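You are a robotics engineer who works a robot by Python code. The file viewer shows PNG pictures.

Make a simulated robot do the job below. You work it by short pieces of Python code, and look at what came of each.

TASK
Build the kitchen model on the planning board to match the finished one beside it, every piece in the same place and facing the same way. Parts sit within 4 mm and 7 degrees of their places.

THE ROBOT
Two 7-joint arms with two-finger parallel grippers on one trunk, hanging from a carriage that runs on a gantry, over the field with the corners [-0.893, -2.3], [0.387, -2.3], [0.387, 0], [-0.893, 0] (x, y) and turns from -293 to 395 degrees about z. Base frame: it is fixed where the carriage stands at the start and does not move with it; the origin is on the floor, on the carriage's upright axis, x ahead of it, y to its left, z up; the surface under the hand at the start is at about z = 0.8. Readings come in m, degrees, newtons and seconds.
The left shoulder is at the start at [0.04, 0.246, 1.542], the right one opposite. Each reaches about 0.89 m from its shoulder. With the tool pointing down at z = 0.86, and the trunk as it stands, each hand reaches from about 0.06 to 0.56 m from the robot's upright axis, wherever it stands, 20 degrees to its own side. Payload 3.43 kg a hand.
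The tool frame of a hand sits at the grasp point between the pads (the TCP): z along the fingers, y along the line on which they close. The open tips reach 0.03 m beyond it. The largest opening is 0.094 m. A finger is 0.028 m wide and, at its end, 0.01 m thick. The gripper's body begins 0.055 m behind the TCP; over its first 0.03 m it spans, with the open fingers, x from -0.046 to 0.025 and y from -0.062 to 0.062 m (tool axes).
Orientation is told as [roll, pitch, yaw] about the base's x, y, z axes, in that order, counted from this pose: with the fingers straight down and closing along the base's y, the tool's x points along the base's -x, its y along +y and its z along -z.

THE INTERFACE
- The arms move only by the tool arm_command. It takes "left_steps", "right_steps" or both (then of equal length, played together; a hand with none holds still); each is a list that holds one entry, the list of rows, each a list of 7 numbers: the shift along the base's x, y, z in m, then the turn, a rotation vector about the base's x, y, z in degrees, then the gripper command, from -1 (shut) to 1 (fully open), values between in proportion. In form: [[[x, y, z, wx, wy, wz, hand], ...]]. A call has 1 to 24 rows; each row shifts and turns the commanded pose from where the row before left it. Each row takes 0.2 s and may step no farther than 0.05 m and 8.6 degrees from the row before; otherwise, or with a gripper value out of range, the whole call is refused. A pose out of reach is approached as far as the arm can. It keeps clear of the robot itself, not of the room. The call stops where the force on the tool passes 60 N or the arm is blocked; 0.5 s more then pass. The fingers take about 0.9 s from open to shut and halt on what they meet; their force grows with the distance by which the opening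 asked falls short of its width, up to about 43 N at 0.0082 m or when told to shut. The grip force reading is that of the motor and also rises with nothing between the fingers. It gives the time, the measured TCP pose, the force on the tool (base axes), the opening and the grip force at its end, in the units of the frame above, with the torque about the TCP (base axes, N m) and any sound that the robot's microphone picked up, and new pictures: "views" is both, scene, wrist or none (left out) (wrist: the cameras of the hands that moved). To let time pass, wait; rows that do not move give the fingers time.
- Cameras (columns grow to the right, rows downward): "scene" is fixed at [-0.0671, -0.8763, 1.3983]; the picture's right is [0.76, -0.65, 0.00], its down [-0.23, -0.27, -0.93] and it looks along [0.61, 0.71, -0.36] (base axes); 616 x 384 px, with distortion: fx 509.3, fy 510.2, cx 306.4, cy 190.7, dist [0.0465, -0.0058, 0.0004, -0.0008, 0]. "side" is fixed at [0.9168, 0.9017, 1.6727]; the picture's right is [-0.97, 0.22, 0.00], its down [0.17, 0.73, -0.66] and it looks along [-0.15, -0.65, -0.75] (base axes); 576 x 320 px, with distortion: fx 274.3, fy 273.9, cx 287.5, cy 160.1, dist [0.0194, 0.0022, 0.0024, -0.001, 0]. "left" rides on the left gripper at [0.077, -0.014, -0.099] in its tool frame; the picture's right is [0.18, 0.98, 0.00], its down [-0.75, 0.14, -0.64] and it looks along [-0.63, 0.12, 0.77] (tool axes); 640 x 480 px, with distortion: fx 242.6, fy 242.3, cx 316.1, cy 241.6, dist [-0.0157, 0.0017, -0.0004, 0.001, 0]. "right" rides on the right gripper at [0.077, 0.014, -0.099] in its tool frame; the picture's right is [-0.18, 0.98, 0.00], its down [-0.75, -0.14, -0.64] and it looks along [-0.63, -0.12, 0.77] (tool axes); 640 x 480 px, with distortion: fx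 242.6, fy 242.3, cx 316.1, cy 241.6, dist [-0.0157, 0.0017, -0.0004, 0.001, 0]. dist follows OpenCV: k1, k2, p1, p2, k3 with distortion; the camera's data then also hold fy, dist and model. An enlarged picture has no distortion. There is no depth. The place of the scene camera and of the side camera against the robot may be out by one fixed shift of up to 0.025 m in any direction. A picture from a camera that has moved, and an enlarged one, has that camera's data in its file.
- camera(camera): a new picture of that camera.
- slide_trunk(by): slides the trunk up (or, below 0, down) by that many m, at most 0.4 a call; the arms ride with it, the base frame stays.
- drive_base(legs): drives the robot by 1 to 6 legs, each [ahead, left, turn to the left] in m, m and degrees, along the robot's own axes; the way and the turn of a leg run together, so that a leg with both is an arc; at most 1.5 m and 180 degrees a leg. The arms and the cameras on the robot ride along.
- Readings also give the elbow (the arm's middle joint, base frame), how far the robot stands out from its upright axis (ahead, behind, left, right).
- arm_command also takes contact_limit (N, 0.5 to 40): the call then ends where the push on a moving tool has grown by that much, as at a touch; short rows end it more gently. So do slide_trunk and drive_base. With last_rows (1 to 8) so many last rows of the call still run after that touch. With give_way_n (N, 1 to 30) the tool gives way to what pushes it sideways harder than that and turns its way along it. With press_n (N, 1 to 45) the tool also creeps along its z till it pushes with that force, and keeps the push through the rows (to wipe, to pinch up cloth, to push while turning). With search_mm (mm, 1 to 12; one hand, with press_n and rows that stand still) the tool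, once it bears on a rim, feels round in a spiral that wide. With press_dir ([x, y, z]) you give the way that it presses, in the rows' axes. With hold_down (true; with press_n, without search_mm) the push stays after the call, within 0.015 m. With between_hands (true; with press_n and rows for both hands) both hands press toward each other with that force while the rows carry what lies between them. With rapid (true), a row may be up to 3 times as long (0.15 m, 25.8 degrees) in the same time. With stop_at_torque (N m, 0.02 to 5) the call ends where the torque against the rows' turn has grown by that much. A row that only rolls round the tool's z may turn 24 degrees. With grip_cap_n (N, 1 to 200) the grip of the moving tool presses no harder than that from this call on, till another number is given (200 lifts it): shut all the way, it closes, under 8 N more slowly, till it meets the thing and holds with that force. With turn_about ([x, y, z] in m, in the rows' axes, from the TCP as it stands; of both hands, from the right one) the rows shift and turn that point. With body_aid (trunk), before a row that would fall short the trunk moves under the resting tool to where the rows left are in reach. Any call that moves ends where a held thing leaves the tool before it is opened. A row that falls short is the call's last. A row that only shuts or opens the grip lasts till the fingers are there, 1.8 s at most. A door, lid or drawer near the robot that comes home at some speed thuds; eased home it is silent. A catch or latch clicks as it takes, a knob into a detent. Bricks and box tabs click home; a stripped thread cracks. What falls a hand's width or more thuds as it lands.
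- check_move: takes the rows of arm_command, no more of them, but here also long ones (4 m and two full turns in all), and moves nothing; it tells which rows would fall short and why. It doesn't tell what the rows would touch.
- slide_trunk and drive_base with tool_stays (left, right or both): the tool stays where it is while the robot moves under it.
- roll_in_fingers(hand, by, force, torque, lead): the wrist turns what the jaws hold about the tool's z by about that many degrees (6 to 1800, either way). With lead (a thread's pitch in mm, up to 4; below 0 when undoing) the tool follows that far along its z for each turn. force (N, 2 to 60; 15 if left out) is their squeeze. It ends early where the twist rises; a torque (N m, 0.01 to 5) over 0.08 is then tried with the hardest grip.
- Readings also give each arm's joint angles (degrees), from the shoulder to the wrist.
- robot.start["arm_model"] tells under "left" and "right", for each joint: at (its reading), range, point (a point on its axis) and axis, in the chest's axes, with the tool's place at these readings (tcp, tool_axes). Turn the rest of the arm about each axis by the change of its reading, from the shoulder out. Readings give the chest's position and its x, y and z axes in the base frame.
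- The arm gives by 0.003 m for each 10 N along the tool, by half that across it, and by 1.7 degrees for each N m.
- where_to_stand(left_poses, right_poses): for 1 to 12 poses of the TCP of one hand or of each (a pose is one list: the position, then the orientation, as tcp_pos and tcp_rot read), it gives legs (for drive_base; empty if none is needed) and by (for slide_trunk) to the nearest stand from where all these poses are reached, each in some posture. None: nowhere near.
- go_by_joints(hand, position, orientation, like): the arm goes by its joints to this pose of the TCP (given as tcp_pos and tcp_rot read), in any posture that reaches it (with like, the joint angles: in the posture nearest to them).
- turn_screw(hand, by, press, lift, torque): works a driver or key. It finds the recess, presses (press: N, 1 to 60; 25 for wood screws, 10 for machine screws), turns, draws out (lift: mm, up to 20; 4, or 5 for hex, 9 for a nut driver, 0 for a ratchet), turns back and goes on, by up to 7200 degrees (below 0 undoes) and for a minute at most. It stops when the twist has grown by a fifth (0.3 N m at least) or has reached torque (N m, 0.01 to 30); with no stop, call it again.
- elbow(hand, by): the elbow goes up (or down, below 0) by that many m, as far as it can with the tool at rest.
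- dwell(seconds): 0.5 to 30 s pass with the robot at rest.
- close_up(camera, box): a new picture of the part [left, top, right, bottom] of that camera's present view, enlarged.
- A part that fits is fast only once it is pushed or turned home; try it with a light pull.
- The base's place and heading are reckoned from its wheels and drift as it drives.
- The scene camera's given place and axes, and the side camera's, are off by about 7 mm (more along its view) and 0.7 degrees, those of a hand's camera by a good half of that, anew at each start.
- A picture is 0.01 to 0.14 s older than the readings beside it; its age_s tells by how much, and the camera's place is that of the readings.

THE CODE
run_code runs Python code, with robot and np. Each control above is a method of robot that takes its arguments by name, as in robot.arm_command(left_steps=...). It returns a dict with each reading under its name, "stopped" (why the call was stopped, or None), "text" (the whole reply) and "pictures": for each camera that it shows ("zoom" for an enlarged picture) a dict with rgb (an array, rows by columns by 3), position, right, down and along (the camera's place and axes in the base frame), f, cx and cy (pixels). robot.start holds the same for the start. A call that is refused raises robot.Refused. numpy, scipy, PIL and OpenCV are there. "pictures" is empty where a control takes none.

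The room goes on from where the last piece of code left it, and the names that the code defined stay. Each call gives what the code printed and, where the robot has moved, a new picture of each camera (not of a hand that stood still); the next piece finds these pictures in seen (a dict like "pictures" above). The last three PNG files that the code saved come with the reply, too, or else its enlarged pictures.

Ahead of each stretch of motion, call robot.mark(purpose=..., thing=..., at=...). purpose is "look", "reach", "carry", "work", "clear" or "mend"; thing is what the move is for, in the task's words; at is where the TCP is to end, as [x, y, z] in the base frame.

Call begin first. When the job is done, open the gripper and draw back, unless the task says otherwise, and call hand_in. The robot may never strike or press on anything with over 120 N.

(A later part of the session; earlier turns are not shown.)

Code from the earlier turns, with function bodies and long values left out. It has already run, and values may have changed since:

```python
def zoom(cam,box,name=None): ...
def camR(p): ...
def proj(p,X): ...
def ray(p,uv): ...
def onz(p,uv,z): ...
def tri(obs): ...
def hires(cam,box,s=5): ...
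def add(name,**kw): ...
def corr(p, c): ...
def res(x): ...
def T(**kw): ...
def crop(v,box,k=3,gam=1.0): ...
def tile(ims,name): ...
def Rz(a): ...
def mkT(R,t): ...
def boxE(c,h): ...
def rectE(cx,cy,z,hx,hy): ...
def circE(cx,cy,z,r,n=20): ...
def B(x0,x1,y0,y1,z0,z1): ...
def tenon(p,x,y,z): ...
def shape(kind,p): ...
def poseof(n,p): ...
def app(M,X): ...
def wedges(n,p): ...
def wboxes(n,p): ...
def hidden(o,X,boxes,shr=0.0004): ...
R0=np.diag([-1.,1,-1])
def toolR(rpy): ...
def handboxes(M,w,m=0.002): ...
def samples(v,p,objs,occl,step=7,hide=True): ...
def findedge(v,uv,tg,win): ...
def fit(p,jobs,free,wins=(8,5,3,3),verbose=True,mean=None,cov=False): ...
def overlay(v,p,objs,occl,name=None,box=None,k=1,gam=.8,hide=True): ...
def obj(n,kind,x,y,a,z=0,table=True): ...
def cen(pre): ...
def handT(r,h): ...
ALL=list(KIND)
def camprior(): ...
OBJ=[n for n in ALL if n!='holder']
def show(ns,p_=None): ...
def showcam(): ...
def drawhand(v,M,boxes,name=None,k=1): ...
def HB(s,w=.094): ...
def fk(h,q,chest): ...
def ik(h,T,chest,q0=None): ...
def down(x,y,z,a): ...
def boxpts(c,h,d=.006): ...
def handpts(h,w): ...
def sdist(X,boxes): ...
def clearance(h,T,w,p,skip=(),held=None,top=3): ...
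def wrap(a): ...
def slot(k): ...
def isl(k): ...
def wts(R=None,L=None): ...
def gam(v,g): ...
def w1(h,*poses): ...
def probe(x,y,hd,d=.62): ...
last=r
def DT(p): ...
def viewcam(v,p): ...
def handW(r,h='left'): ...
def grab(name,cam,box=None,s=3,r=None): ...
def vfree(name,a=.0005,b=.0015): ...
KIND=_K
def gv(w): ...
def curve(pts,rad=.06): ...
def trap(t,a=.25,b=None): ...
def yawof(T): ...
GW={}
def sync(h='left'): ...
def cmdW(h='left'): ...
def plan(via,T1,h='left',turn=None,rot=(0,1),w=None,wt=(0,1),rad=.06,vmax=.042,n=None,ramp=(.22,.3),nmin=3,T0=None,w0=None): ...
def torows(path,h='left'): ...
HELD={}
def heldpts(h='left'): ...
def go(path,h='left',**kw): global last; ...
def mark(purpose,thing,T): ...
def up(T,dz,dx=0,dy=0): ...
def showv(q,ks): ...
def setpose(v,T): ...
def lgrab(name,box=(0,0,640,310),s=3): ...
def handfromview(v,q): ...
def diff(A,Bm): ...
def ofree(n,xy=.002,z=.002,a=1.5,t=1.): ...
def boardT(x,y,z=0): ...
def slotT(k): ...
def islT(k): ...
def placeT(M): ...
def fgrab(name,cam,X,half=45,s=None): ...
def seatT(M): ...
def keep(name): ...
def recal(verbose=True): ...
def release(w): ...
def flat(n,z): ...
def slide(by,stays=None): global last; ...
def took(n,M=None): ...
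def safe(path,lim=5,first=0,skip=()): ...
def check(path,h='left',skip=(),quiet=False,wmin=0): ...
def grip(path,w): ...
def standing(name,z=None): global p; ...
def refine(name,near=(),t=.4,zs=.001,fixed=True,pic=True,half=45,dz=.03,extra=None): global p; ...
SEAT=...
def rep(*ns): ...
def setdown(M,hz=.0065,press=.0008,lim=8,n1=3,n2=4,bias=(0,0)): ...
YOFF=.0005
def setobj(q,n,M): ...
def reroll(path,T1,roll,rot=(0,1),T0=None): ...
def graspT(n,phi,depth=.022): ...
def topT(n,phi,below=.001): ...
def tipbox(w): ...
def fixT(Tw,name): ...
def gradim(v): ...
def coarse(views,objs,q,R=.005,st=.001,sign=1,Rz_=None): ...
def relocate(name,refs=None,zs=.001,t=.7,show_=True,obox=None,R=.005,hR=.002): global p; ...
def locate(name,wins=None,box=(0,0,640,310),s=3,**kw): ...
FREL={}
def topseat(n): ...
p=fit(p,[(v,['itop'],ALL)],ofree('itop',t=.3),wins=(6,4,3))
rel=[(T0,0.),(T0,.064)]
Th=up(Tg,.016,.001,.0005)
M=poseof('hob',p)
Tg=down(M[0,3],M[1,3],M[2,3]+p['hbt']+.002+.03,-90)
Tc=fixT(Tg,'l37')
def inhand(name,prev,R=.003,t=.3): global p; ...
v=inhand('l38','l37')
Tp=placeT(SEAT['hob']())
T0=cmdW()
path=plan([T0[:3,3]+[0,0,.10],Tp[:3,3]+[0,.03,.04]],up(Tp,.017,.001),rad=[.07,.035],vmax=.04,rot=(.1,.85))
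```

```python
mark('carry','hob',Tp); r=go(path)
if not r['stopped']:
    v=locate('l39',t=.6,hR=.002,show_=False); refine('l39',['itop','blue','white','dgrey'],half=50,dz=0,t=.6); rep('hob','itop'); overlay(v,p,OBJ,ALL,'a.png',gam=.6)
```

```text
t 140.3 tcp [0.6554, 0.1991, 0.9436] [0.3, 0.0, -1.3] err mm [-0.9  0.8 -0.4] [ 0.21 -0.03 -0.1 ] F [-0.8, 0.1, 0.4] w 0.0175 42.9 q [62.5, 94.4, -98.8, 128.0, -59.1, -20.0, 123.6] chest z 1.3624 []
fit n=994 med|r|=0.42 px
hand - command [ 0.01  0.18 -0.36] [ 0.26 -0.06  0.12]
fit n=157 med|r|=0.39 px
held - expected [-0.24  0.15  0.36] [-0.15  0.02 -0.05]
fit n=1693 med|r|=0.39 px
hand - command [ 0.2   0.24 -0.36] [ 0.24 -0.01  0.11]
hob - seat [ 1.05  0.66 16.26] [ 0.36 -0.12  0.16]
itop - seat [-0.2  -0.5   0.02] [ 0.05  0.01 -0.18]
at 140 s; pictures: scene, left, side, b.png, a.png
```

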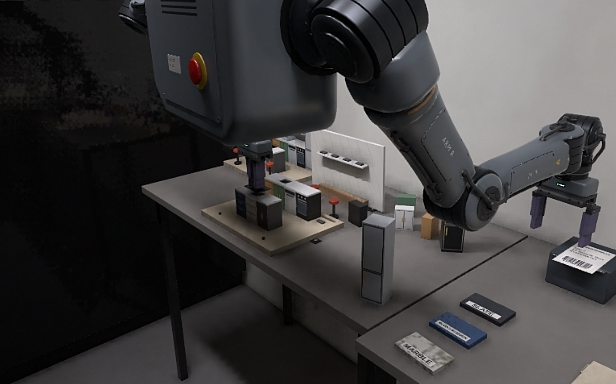

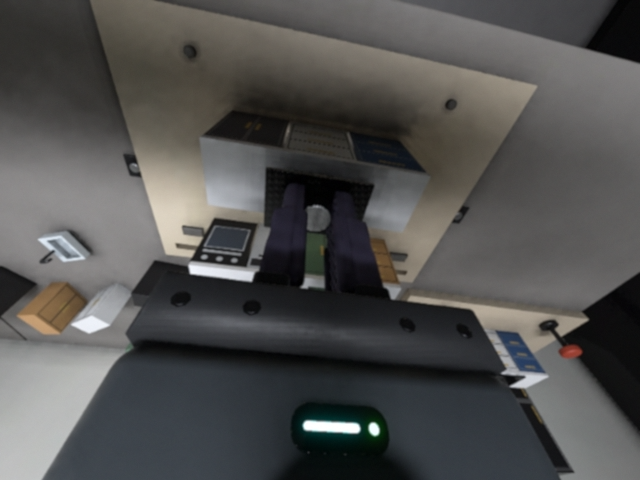

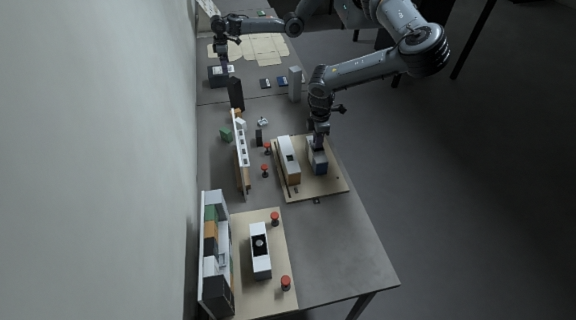

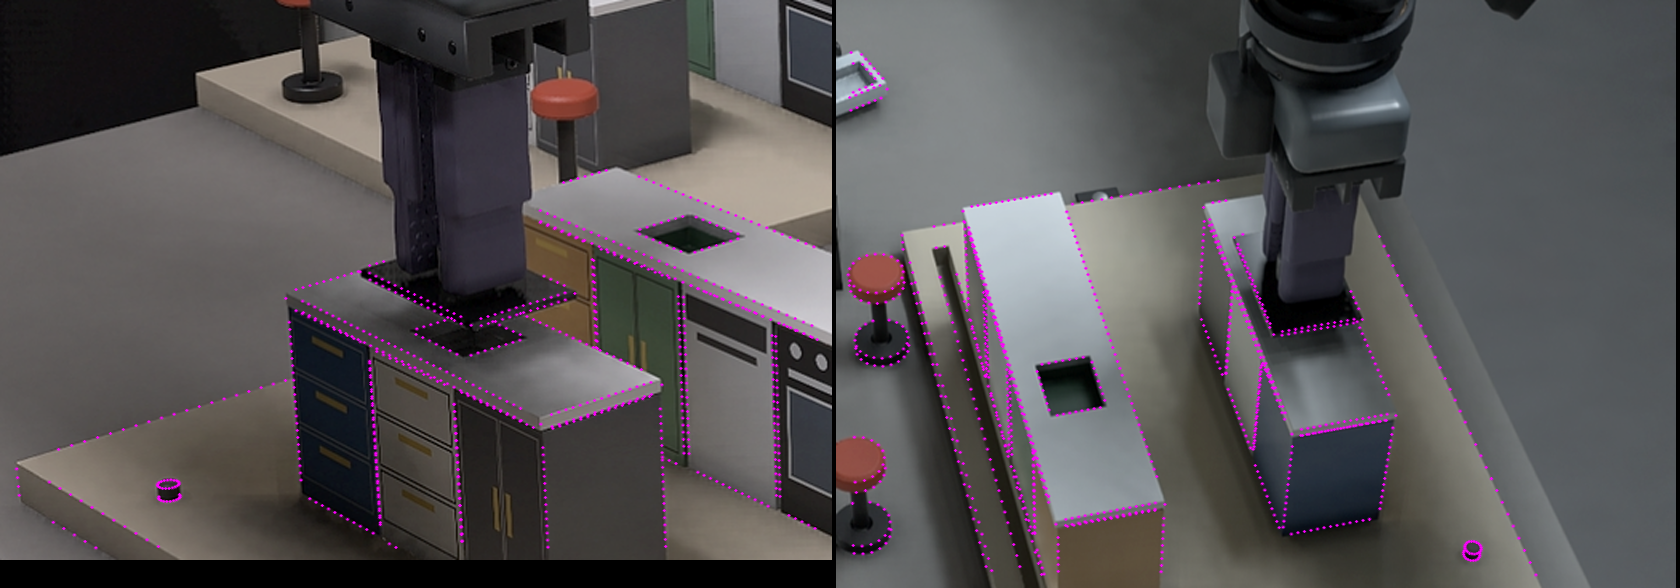

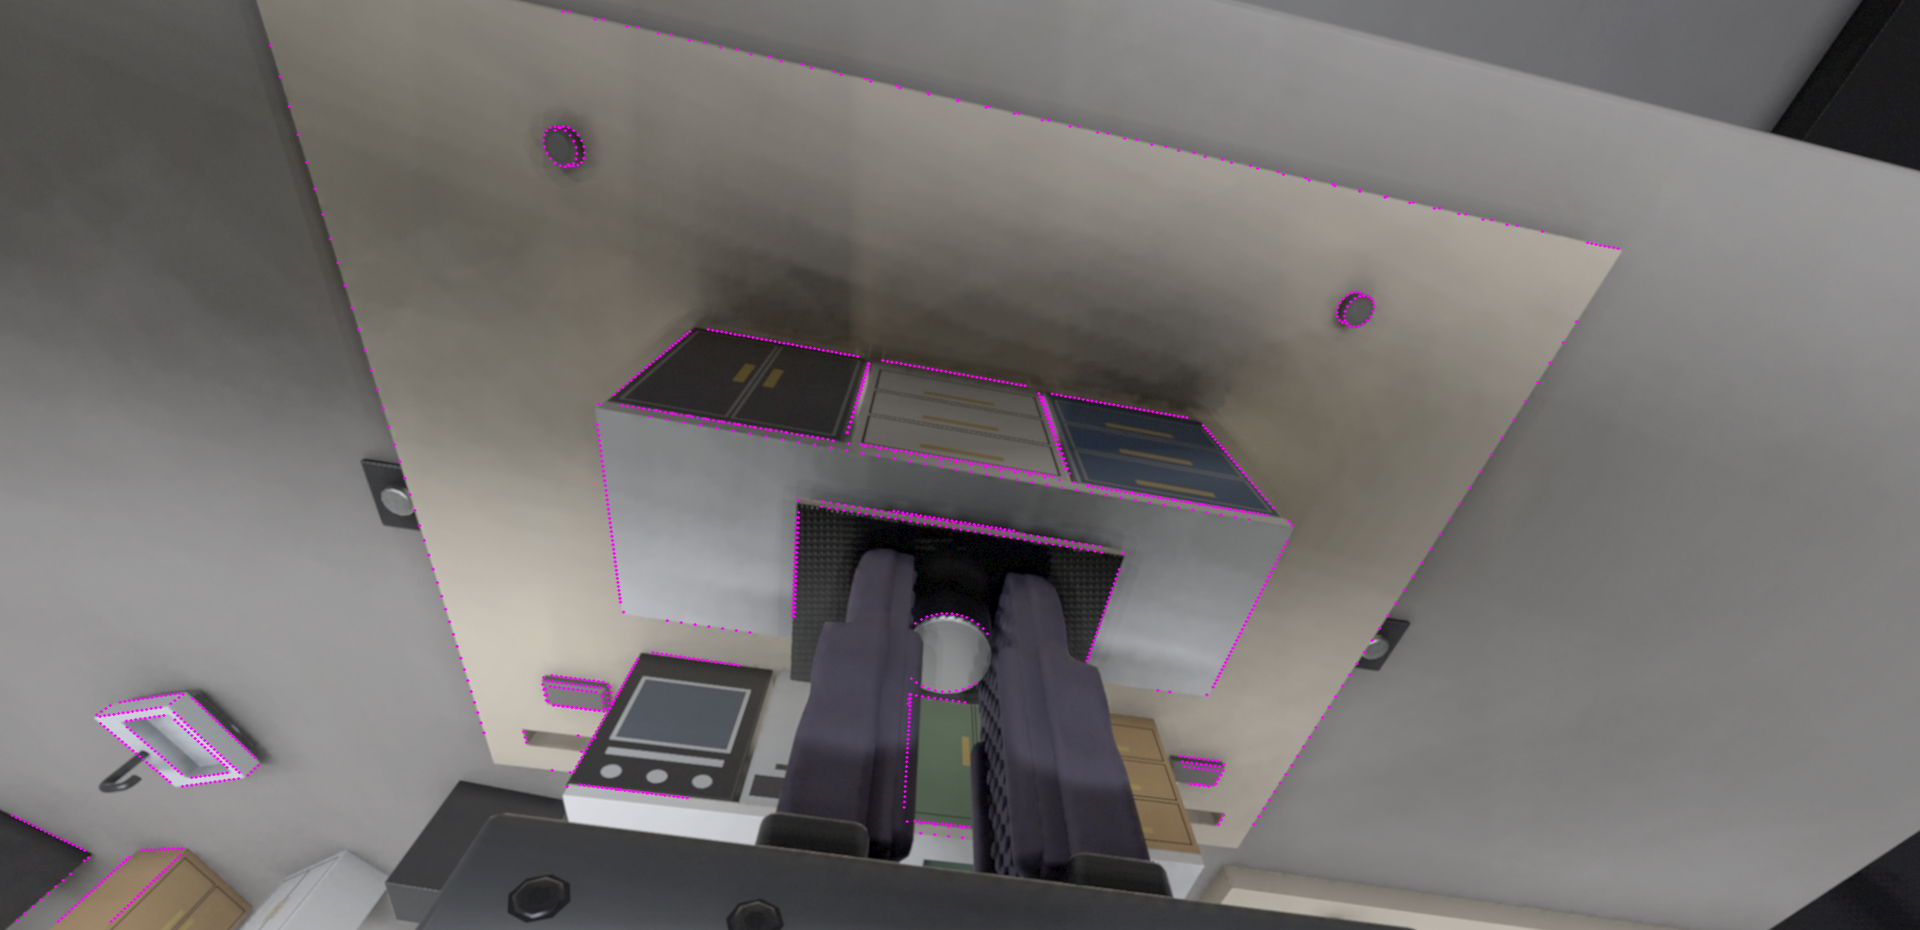

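```python
setdown(SEAT['hob'](),hz=.0105,press=.0012,lim=6,n1=2,n2=5,bias=(.0004,0))
v=locate('l40',hR=0,t=.6,show_=False); refine('l40',['itop'],half=50,dz=0,t=.6); rep('hob','itop')
```

```text
t 141.9 tcp [0.6565, 0.1989, 0.9282] [0.0, 0.2, -1.3] err mm [0.8 1.  1.6] [0.27 0.06 0.06] F [-0.8, 0.0, 4.0] w 0.0175 42.8 q [60.9, 92.8, -100.1, 126.0, -56.0, -20.4, 122.2] chest z 1.3625 []
fit n=943 med|r|=0.44 px
hand - command [ 0.1  -0.13  1.17] [0.17 0.05 0.23]
fit n=156 med|r|=0.59 px
held - expected [-0.13 -0.04  0.61] [-0.18  0.02  0.16]
fit n=1378 med|r|=0.40 px
hand - command [ 0.13 -0.18  1.15] [0.17 0.06 0.23]
hob - seat [ 0.24 -0.14  0.4 ] [-0.26 -0.03 -0.07]
itop - seat [-0.02 -0.8   0.05] [0.05 0.01 0.11]
at 142 s; pictures: scene, left, side, b.png
```

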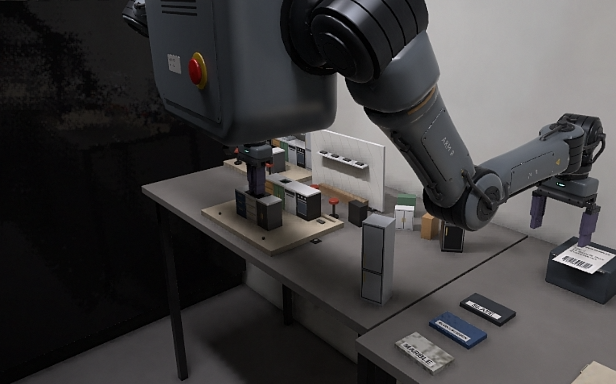

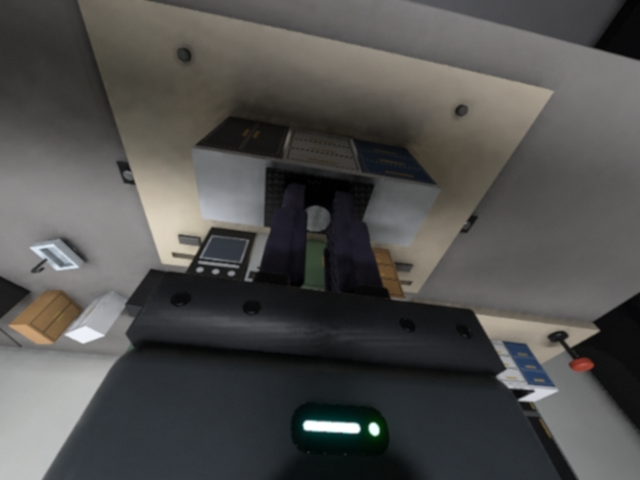

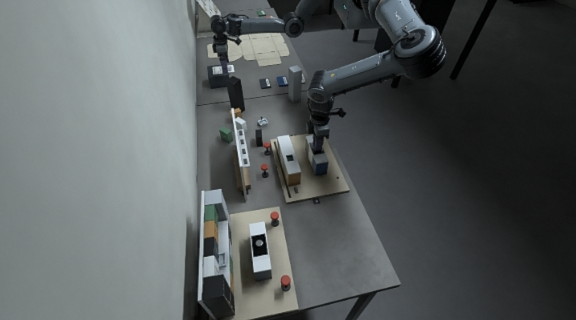

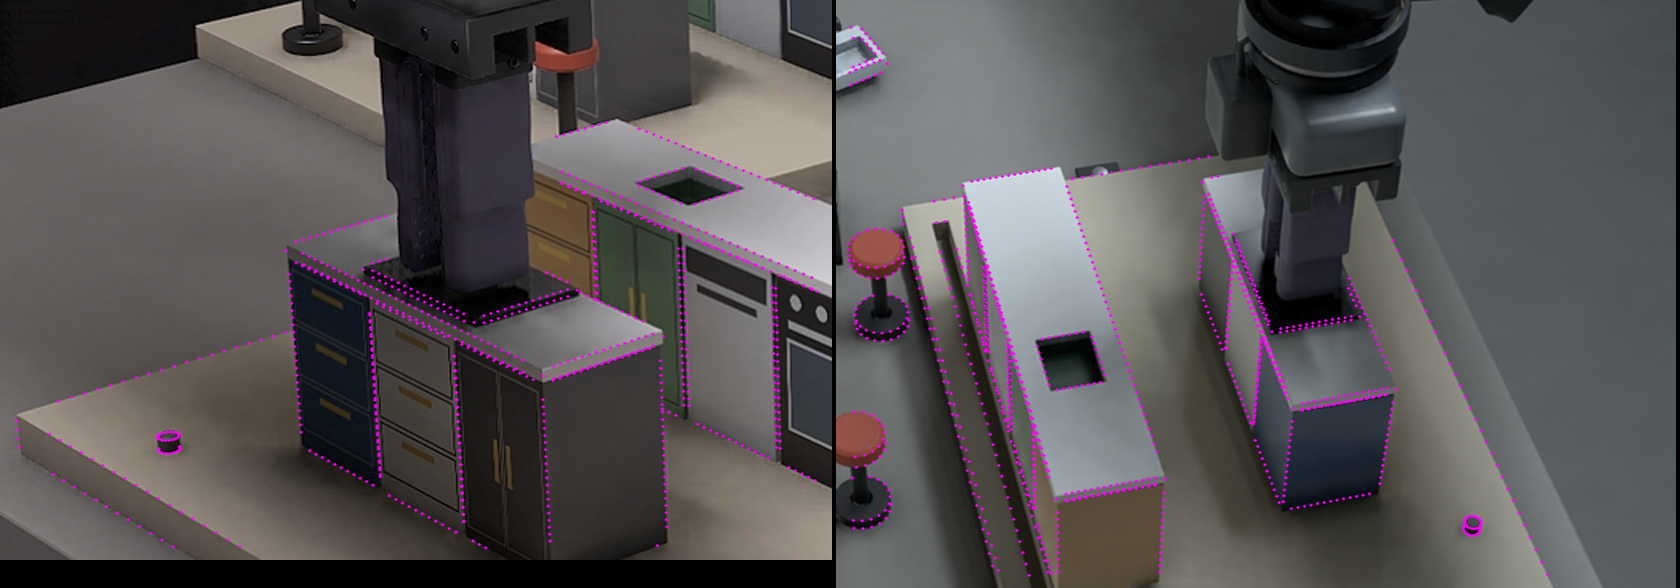

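```python
rel=release(.034); flat('hob',p['hob.z'])
_shape=shape
def shape(kind,p):
    E,Bx=_shape(kind,p)
    if kind=='sink': Bx=Bx+[B(.009,.013,-.002,.002,0,.034),B(-.004,.013,-.002,.002,.029,.034)]
    return E,Bx
T0=cmdW(); M=poseof('sink',p); Tg=down(M[0,3],M[1,3],M[2,3]+.0015+.03,p['sink.a']); Th=up(Tg,.014)
path=plan([T0[:3,3]+[0,0,.04],(.76,.0,.95),Th[:3,3]+[0,0,.06]],Th,rad=[.028,.08,.045],w0=.034,w=.056,wt=(.2,.6),rot=(.15,.75),vmax=.042)
if safe(path,5):
    mark('clear','hob',T0); go(rel)
    mark('reach','sink',Tg); go(path)
    v=locate('l41',show_=False); refine('l41',['sink'],half=45,dz=0,extra=ofree('sink',t=0)); show(['sink']); overlay(v,p,OBJ,ALL,'a.png',gam=.6)
```

```text
16 rows: hob 4; hob 7; hob 18; hob 26; hob 37; ltop 37; ltop 35; ltop 39; ltop 61; wblack 59; wblack 54; sink 44; sink 30; sink 23; sink 13; sink 10;
every row is in reach
at 142 s; pictures: scene, side
```

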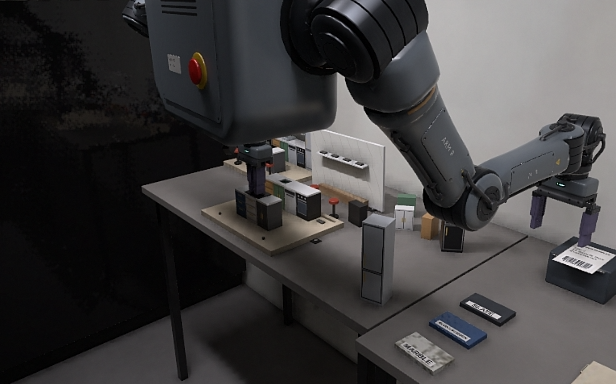

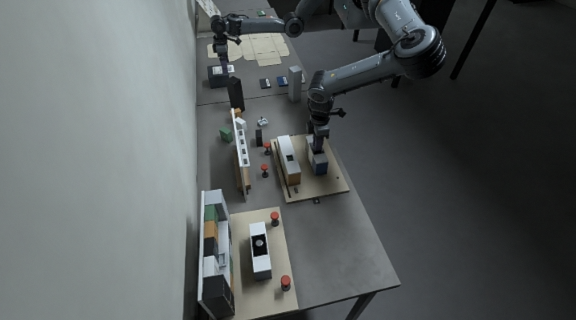

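```python
mark('clear','hob',T0); go(rel)
mark('reach','sink',Tg); go(path)
v=locate('l41',show_=False); refine('l41',['sink'],half=45,dz=0,extra=ofree('sink',t=0)); show(['sink']); overlay(v,p,OBJ,ALL,'a.png',gam=.6)
```

```text
t 142.7 tcp [0.6555, 0.1978, 0.9279] [0.0, 0.2, -1.3] err mm [-0.2 -0.1  1.3] [0.27 0.06 0.06] F [0.7, -0.3, -0.5] w 0.0343 0.1 q [60.8, 92.8, -100.2, 125.8, -55.8, -20.5, 122.1] chest z 1.3623 []
t 146.3 tcp [0.8306, -0.0981, 0.8512] [0.1, 0.0, -70.8] err mm [ 1.   1.3 -1. ] [ 0.03 -0.09 -0.01] F [-0.3, 0.2, 0.0] w 0.0563 0.1 q [69.0, 29.3, -105.4, 87.1, -63.1, -16.9, 82.3] chest z 1.3664 []
fit n=686 med|r|=0.46 px
hand - command [-1.14  0.59 -2.24] [0.02 0.03 0.17]
fit n=713 med|r|=0.36 px
hand - command [-1.4   0.67 -2.22] [0.07 0.   0.12]
sink [ 0.8282 -0.0986  0.8074] -71.26 []
at 146 s; pictures: scene, left, side, b.png, a.png
```

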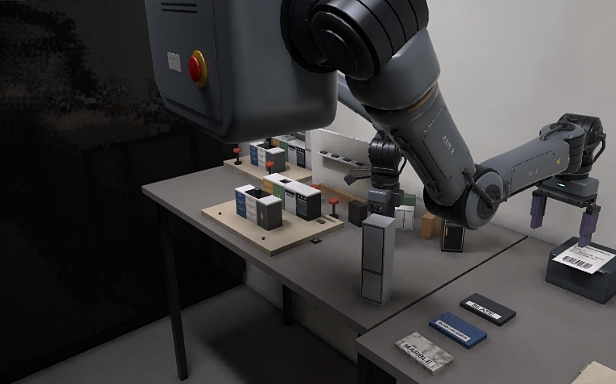

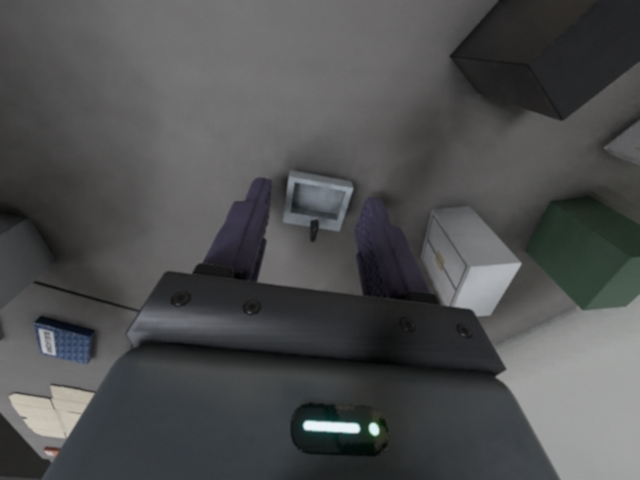

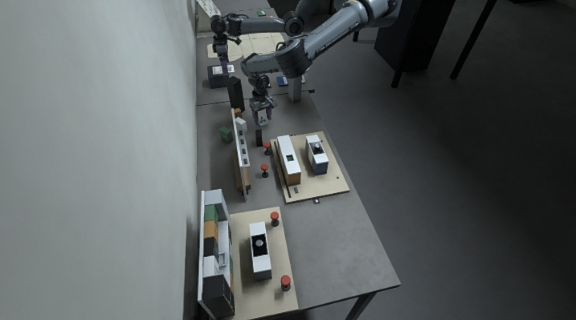

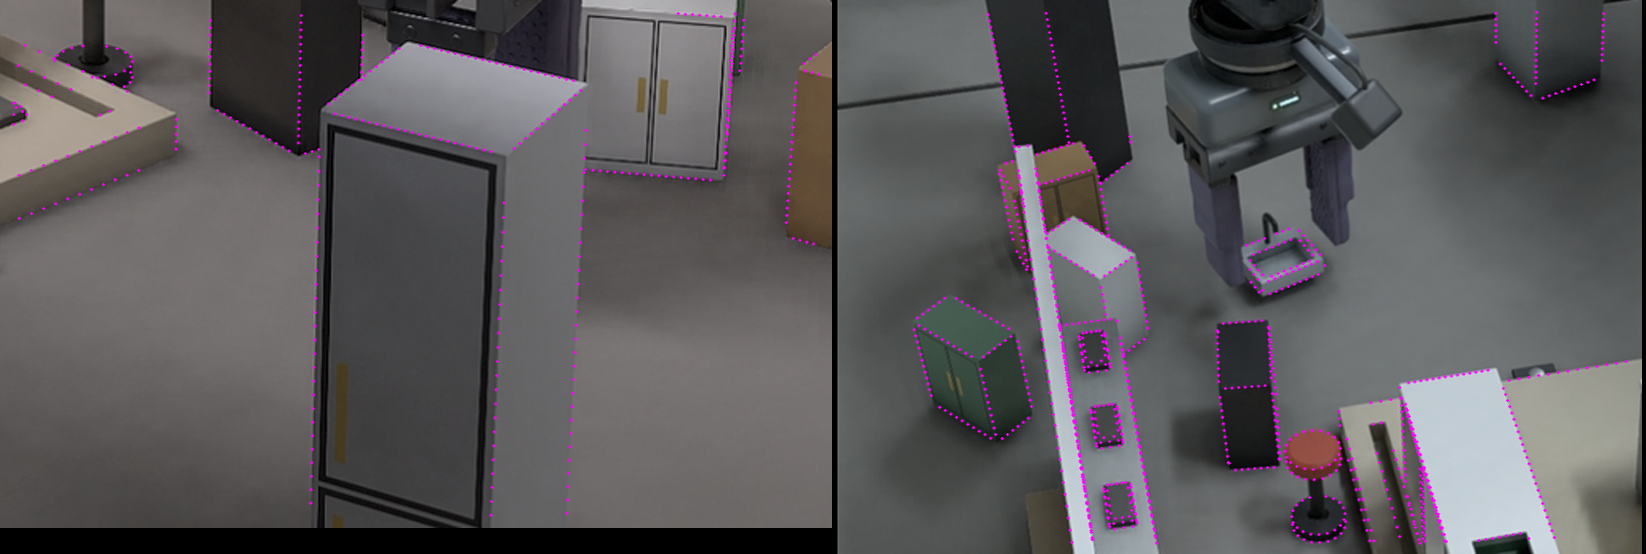

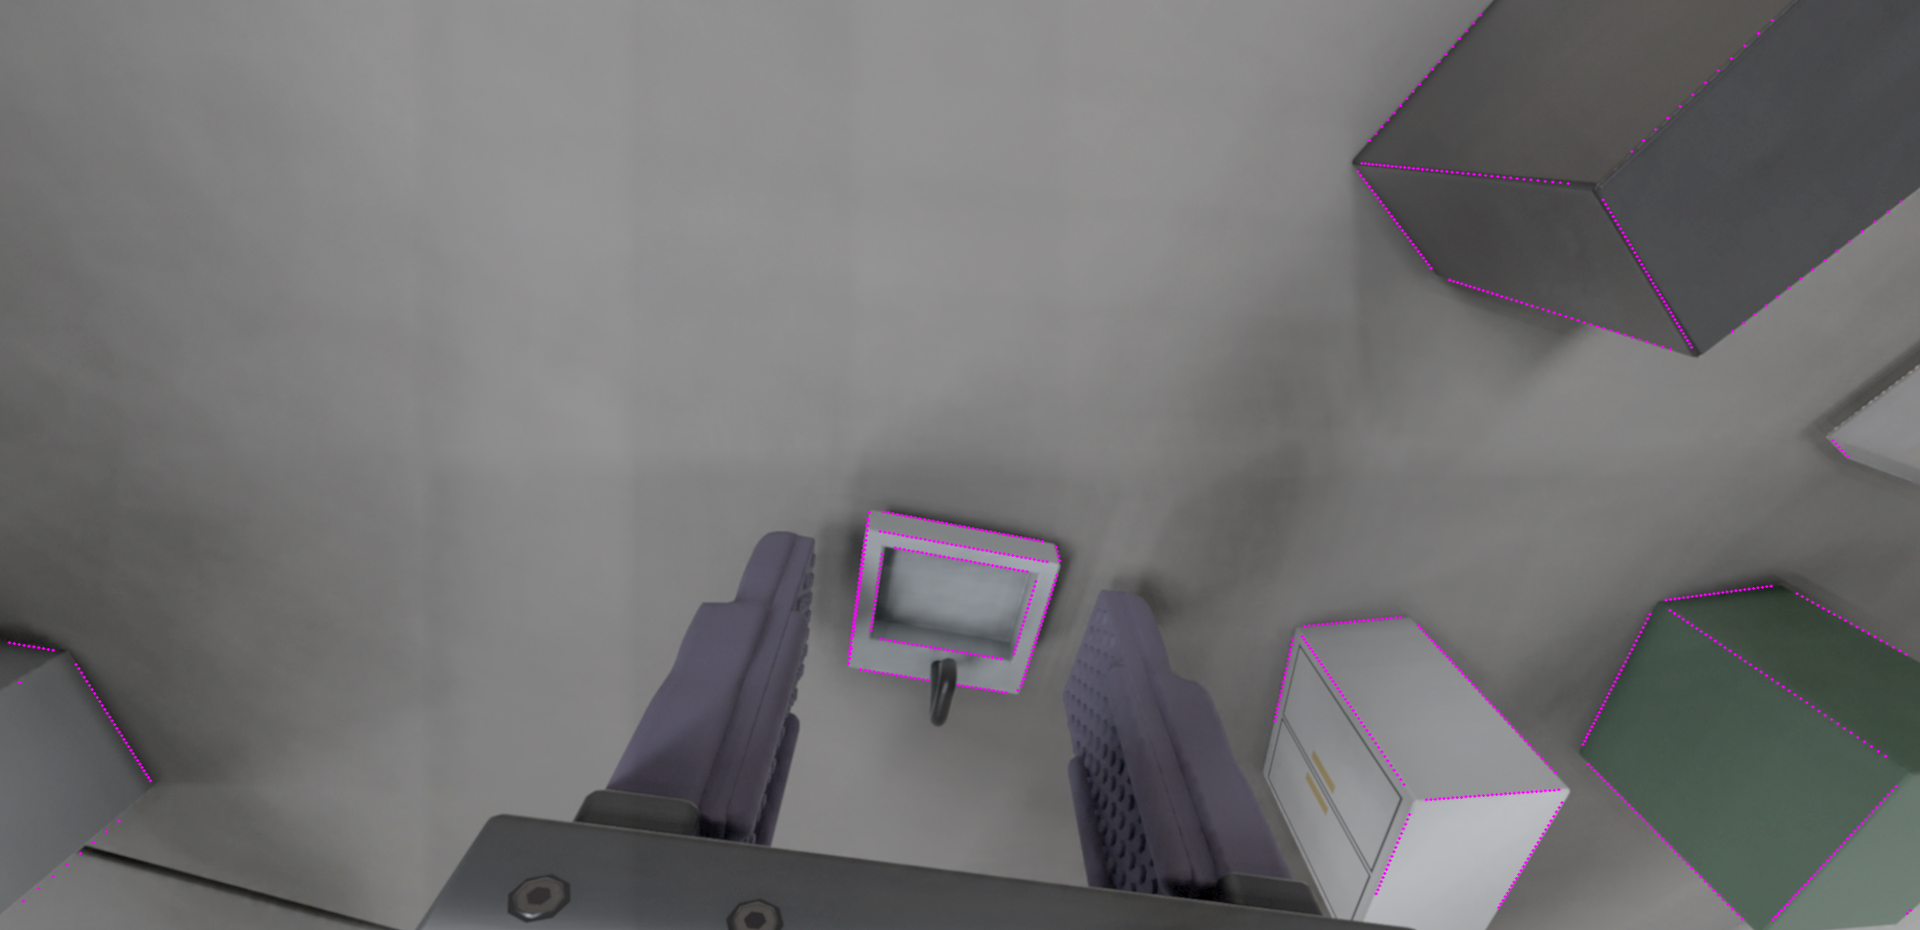

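```python
import inspect
print({k:round(float(v),4) for k,v in p.items() if '.' not in k and '#' not in k})
for n in OBJ: 
    print(n,KIND.get(n), np.round([p.get(n+'.'+k,np.nan) for k in ('x','y','z','a','rx','ry')],4))
print(SEAT.keys()); print(HELD, YOFF, GW)
print({k:(np.round(v,4).tolist() if hasattr(v,'shape') else v) for k,v in FREL.items()})
from PIL import Image
a=robot.camera(camera='scene'); b=robot.camera(camera='side'); c=robot.camera(camera='left')
Image.fromarray(a['pictures']['scene']['rgb']).resize((1232,768),Image.LANCZOS).save('a.png')
Image.fromarray(b['pictures']['side']['rgb']).resize((1152,640),Image.LANCZOS).save('b.png')
Image.fromarray(c['pictures']['left']['rgb']).resize((1280,960),Image.LANCZOS).save('c.png')
```

```text
{'zt': 0.7993, 'ud': 0.0477, 'uw': 0.0496, 'uh': 0.0713, 'pox': -0.0002, 'pd': 0.0281, 'pw': 0.0342, 'th': 0.177, 'wd': 0.0268, 'wh': 0.0593, 'tx': 0.0119, 'ty': 0.0238, 'tz': 0.005, 'tc': 0.0014, 'bx0': -0.1997, 'bx1': 0.0466, 'bw': 0.3395, 'bt': 0.0157, 'slx': 0.0289, 'slw': 0.0089, 'sll': 0.3069, 'pitch': 0.051, 'isx': -0.1148, 'isy': 0.0, 'pgx': -0.1748, 'pgy': 0.1049, 'pgh': 0.005, 'pgr': 0.0039, 'Wt': 0.0081, 'Wl': 0.3058, 'Wh': 0.1925, 'shd': 0.027, 'shl': 0.1995, 'shz': 0.0658, 'sht': 0.0034, 'shx': -0.0181, 'ltl': 0.2018, 'itl': 0.1511, 'topd': 0.0489, 'topt': 0.0042, 'hox': 0.0, 'hod': 0.0259, 'how': 0.032, 'hbd': 0.0421, 'hbw': 0.0653, 'hbt': 0.0025, 'poth': 0.0152, 'potr': 0.0095, 'skd': 0.034, 'skw': 0.0399, 'skh': 0.0093, 'skx': -0.003, 'skid': 0.0221, 'skiw': 0.0321, 'sfh': 0.0061, 'sfr': 0.0139, 'sth': 0.0538, 'sst': 0.0075, 'ssr': 0.0139}
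oven base [ 0.772   0.1233  0.8153 -1.1215  0.      0.    ]
green base [0.7715 0.2263 0.8152 0.0234 0.     0.    ]
orange base [ 0.7716  0.2767  0.8153 -0.2083  0.      0.    ]
white base [ 0.6561  0.1991  0.8152 -0.0116  0.      0.    ]
dish base [ 0.7721  0.1746  0.8154 -0.3364  0.      0.    ]
blue base [0.6569 0.25   0.8152 0.1273 0.     0.    ]
dgrey base [ 0.6562  0.1494  0.8152 -0.1046  0.      0.    ]
fridge tall [ 0.6304 -0.2574  0.     16.5004     nan     nan]
btall tall [ 0.9311 -0.2307  0.     40.4385     nan     nan]
board board [ 0.7718  0.2     0.8149 -0.2291     nan     nan]
wall wall [ 0.9554  0.1692  1.0024 -0.2807  0.0089 -1.7234]
ltop ltop [ 0.7719  0.2005  0.8873 -0.0781  0.031  -0.1855]
itop itop [ 0.657   0.1997  0.8873 -0.1185  0.0535  0.0084]
hob hob [  0.6572   0.1996   0.8928 179.8123   0.       0.    ]
sink sink [  0.8282  -0.0986   0.0081 -71.2559      nan      nan]
stA stool [0.8723 0.2139 0.     0.        nan    nan]
stB stool [0.8412 0.0959 0.     0.        nan    nan]
wwhite wunit [ 0.9339 -0.0795  0.     36.3425     nan     nan]
worange wunit [  0.9474  -0.1542   0.     -77.216       nan      nan]
wblack wunit [  0.8641   0.0244   0.     172.5523      nan      nan]
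wgreen wunit [   1.0037   -0.0301    0.     -140.6369       nan       nan]
dict_keys(['green', 'dish', 'oven', 'orange', 'fridge', 'btall', 'dgrey', 'white', 'blue', 'ltop', 'itop', 'hob'])
{} 0.0005 {'left': np.float64(0.056), 'right': 0.094}
{'fridge': [[1.0, 0.0032, 0.0, -0.0002], [-0.0032, 1.0, 0.0, -0.1272], [0.0, 0.0, 1.0, 0.0008], [0.0, 0.0, 0.0, 1.0]], 'oven': [[1.0, -0.0012, 0.0, -0.0001], [0.0012, 1.0, 0.0, -0.0765], [0.0, 0.0, 1.0, 0.0008], [0.0, 0.0, 0.0, 1.0]], 'dish': [[1.0, 0.0002, 0.0, -0.0001], [-0.0002, 1.0, 0.0, -0.0258], [0.0, 0.0, 1.0, 0.0003], [0.0, 0.0, 0.0, 1.0]], 'green': [[1.0, -0.0014, 0.0, -0.0002], [0.0014, 1.0, 0.0, 0.0246], [0.0, 0.0, 1.0, 0.0007], [0.0, 0.0, 0.0, 1.0]], 'orange': [[1.0, -0.0007, 0.0, -0.0001], [0.0007, 1.0, 0.0, 0.0767], [0.0, 0.0, 1.0, 0.0007], [0.0, 0.0, 0.0, 1.0]], 'btall': [[1.0, 0.0052, 0.0, -0.0001], [-0.0052, 1.0, 0.0, 0.1273], [0.0, 0.0, 1.0, 0.0013], [0.0, 0.0, 0.0, 1.0]], 'dgrey': [[1.0, 0.0011, 0.0, -0.1157], [-0.0011, 1.0, 0.0, -0.0511], [0.0, 0.0, 1.0, 0.0012], [0.0, 0.0, 0.0, 1.0]], 'white': [[1.0, -0.0013, 0.0, -0.1147], [0.0013, 1.0, 0.0, 0.0003], [0.0, 0.0, 1.0, 0.0013], [0.0, 0.0, 0.0, 1.0]], 'blue': [[1.0, -0.0018, 0.0, -0.1148], [0.0018, 1.0, 0.0, 0.0506], [0.0, 0.0, 1.0, 0.0008], [0.0, 0.0, 0.0, 1.0]], 'ltop': [[1.0, 0.0014, 0.0, -0.0005], [-0.0014, 1.0, 0.0, 0.0002], [0.0, 0.0, 1.0, 0.073], [0.0, 0.0, 0.0, 1.0]], 'itop': [[1.0, 0.0011, 0.0, -0.1149], [-0.0011, 1.0, 0.0, 0.0], [0.0, 0.0, 1.0, 0.0729], [0.0, 0.0, 0.0, 1.0]], 'hob': [[1.0, 0.0006, 0.0, -0.1149], [-0.0006, 1.0, 0.0, 0.0002], [0.0, 0.0, 1.0, 0.078], [0.0, 0.0, 0.0, 1.0]], 'sink': [[1.0, -0.0005, 0.0, -0.0002], [0.0005, 1.0, 0.0, 0.0253], [0.0, 0.0, 1.0, 0.0778], [0.0, 0.0, 0.0, 1.0]], 'wall': [[1.0, 0.0011, 0.0, 0.029], [-0.0011, 1.0, 0.0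, -0.0001], [0.0, 0.0, 1.0, 0.182], [0.0, 0.0, 0.0, 1.0]], 'wwhite': [[1.0, -0.003, 0.0, 0.0107], [0.003, 1.0, 0.0, 0.0763], [0.0, 0.0, 1.0, 0.1167], [0.0, 0.0, 0.0, 1.0]], 'wblack': [[1.0, 0.002, 0.0, 0.011], [-0.002, 1.0, 0.0, 0.0265], [0.0, 0.0, 1.0, 0.1166], [0.0, 0.0, 0.0, 1.0]], 'worange': [[1.0, -0.0022, 0.0, 0.011], [0.0022, 1.0, 0.0, -0.0253], [0.0, 0.0, 1.0, 0.1167], [0.0, 0.0, 0.0, 1.0]], 'wgreen': [[1.0, -0.0013, 0.0, 0.0108], [0.0013, 1.0, 0.0, -0.0754], [0.0, 0.0, 1.0, 0.1167], [0.0, 0.0, 0.0, 1.0]], 'stA': [[1.0, -0.0, 0.0, -0.1749], [0.0, 1.0, 0.0, 0.1049], [0.0, 0.0, 1.0, 0.0009], [0.0, 0.0, 0.0, 1.0]], 'stB': [[1.0, -0.0, 0.0, -0.1749], [0.0, 1.0, 0.0, -0.1048], [0.0, 0.0, 1.0, 0.0008], [0.0, 0.0, 0.0, 1.0]]}
at 146 s; pictures: a.png, b.png, c.png
```

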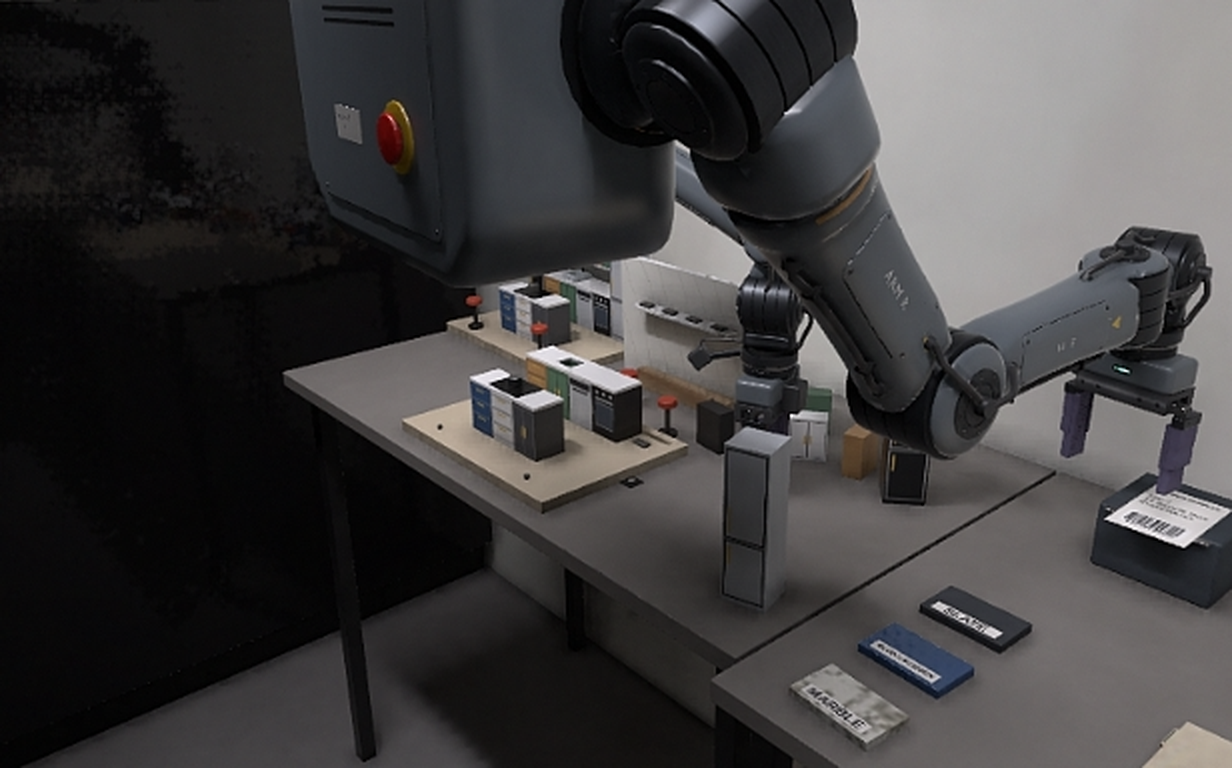

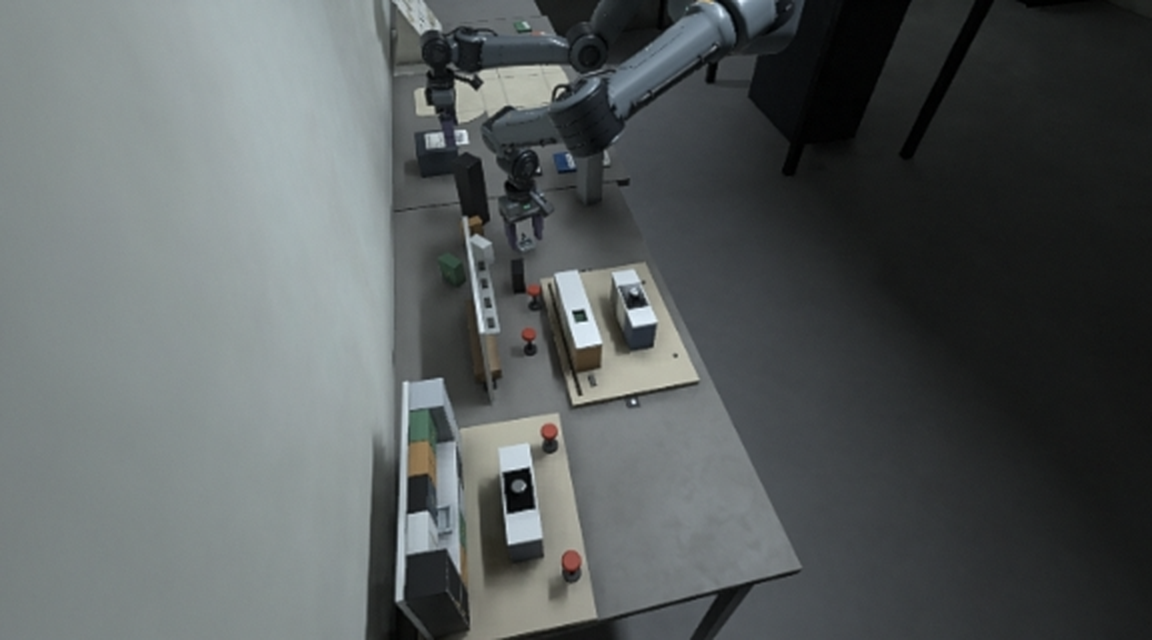

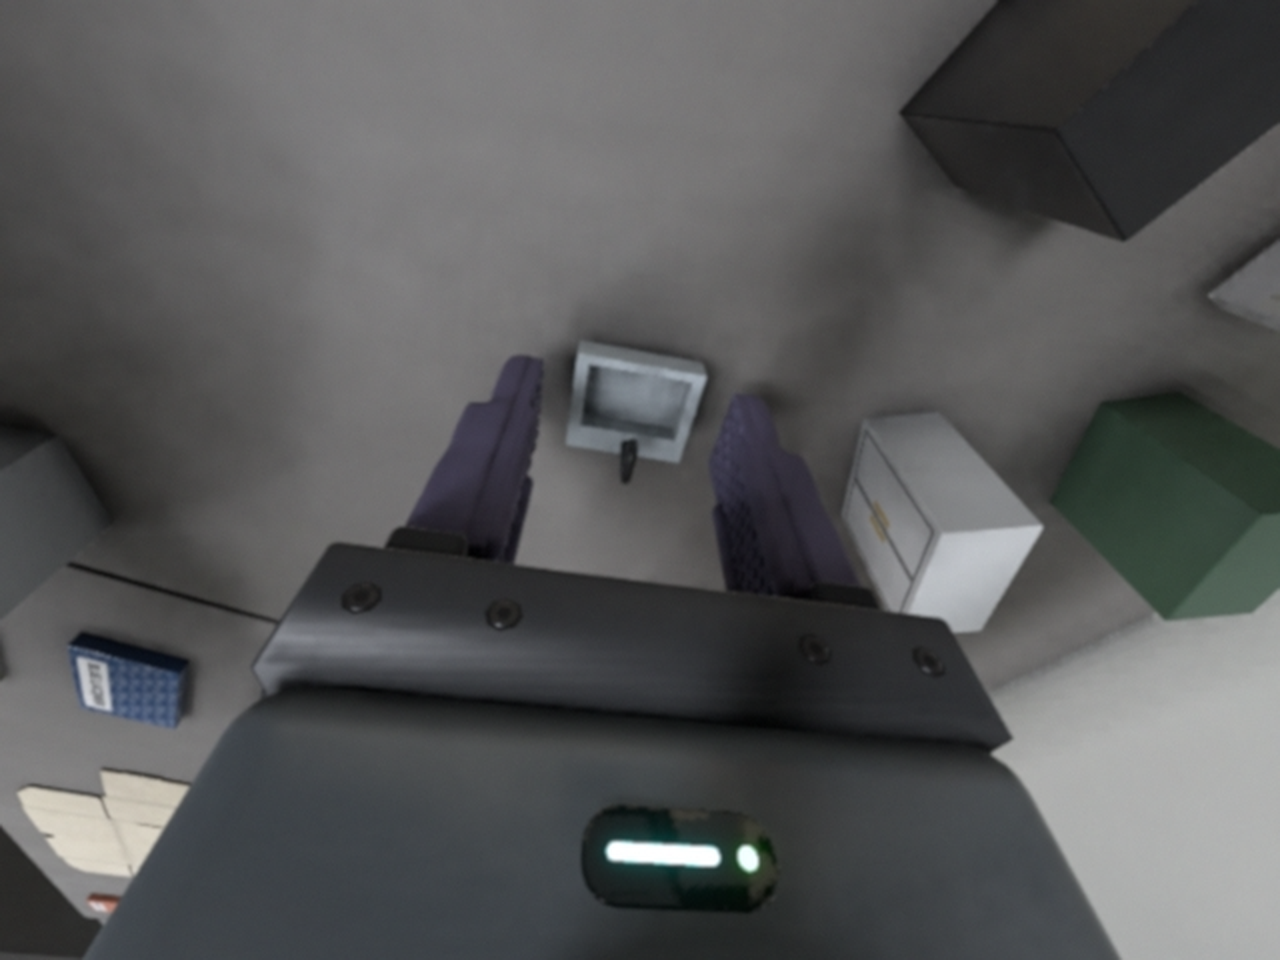

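```python
M=poseof('sink',p); Tg=down(M[0,3],M[1,3],M[2,3]+.0015+.03,p['sink.a']); Tc=fixT(Tg,'l41'); Tc[:3,:3]=Rz(yawof(Tc))@R0
print(diff(Tc,cmdW()))
mark('reach','sink',Tc)
go(grip(plan([],Tc,n=3,w=.048),0.)); took('sink'); v=inhand('l42','l41')
tile([overlay(v,p,['sink'],ALL,k=2)],'a.png') if False else None
print(last['text'])
```

```text
(array([  1.09,  -0.57, -11.71]), array([ 0.  , -0.  , -0.31]))
t 148.1 tcp [0.8315, -0.0992, 0.8401] [-0.1, 0.0, -71.3] err mm [ 0.8  0.8 -0.4] [-0.03  0.09 -0.2 ] F [0.1, 0.0, -0.9] w 0.0391 42.4 q [68.1, 28.5, -105.8, 85.0, -61.9, -16.8, 80.5] chest z 1.3664 []
fit n=196 med|r|=0.30 px
[[-1.     -0.0099  0.0004 -0.0002]
 [-0.0099  1.      0.0003  0.0007]
 [-0.0004  0.0002 -1.      0.0323]]
t: 148.1
left_tcp_pos: [0.8315, -0.0992, 0.8401]
left_tcp_rot: [-0.1, 0.0, -71.3]
left_ft_force: [0.1, 0.0, -0.9]
left_mean force: [0.18, -0.09, 0.43]
left_ft_torque: [-0.01, 0.01, 0.02]
left_grip_width: 0.0391
left_grip_force: 42.4
left_joint angles: [68.1, 28.5, -105.8, 85.0, -61.9, -16.8, 80.5]
left_elbow: [0.739, 0.1334, 1.2438]
right_tcp_pos: [0.9592, -0.4651, 0.943]
right_tcp_rot: [0.1, 0.0, -6.8]
right_ft_force: [0.2, -0.1, -0.5]
right_mean force: [-0.13, -0.04, -0.16]
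right_ft_torque: [0.0, -0.02, 0.01]
right_grip_width: 0.0942
right_grip_force: 0.1
right_joint angles: [34.0, -3.2, -2.8, 65.4, -6.8, -99.6, 10.8]
right_elbow: [0.5976, -0.4585, 1.1038]
left joints allow a turn about the tool's z of: [270.0, -100.0]
trunk travel left (down, up): [-0.519, 0.262]
robot x, y, heading: [0.3747, -0.2034, -6.8]
stands out: [0.66, 0.094, 0.46, 0.307]
chest position: [0.372, -0.204, 1.3664]
chest axes: [[0.9929, -0.1187, 0.0], [0.1187, 0.9929, 0.0], [0.0, 0.0, 1.0]]
stops so far: 1
at 148 s; pictures: scene, left, side, 901_zoom.png, 902_zoom.png, 903_zoom.png
```

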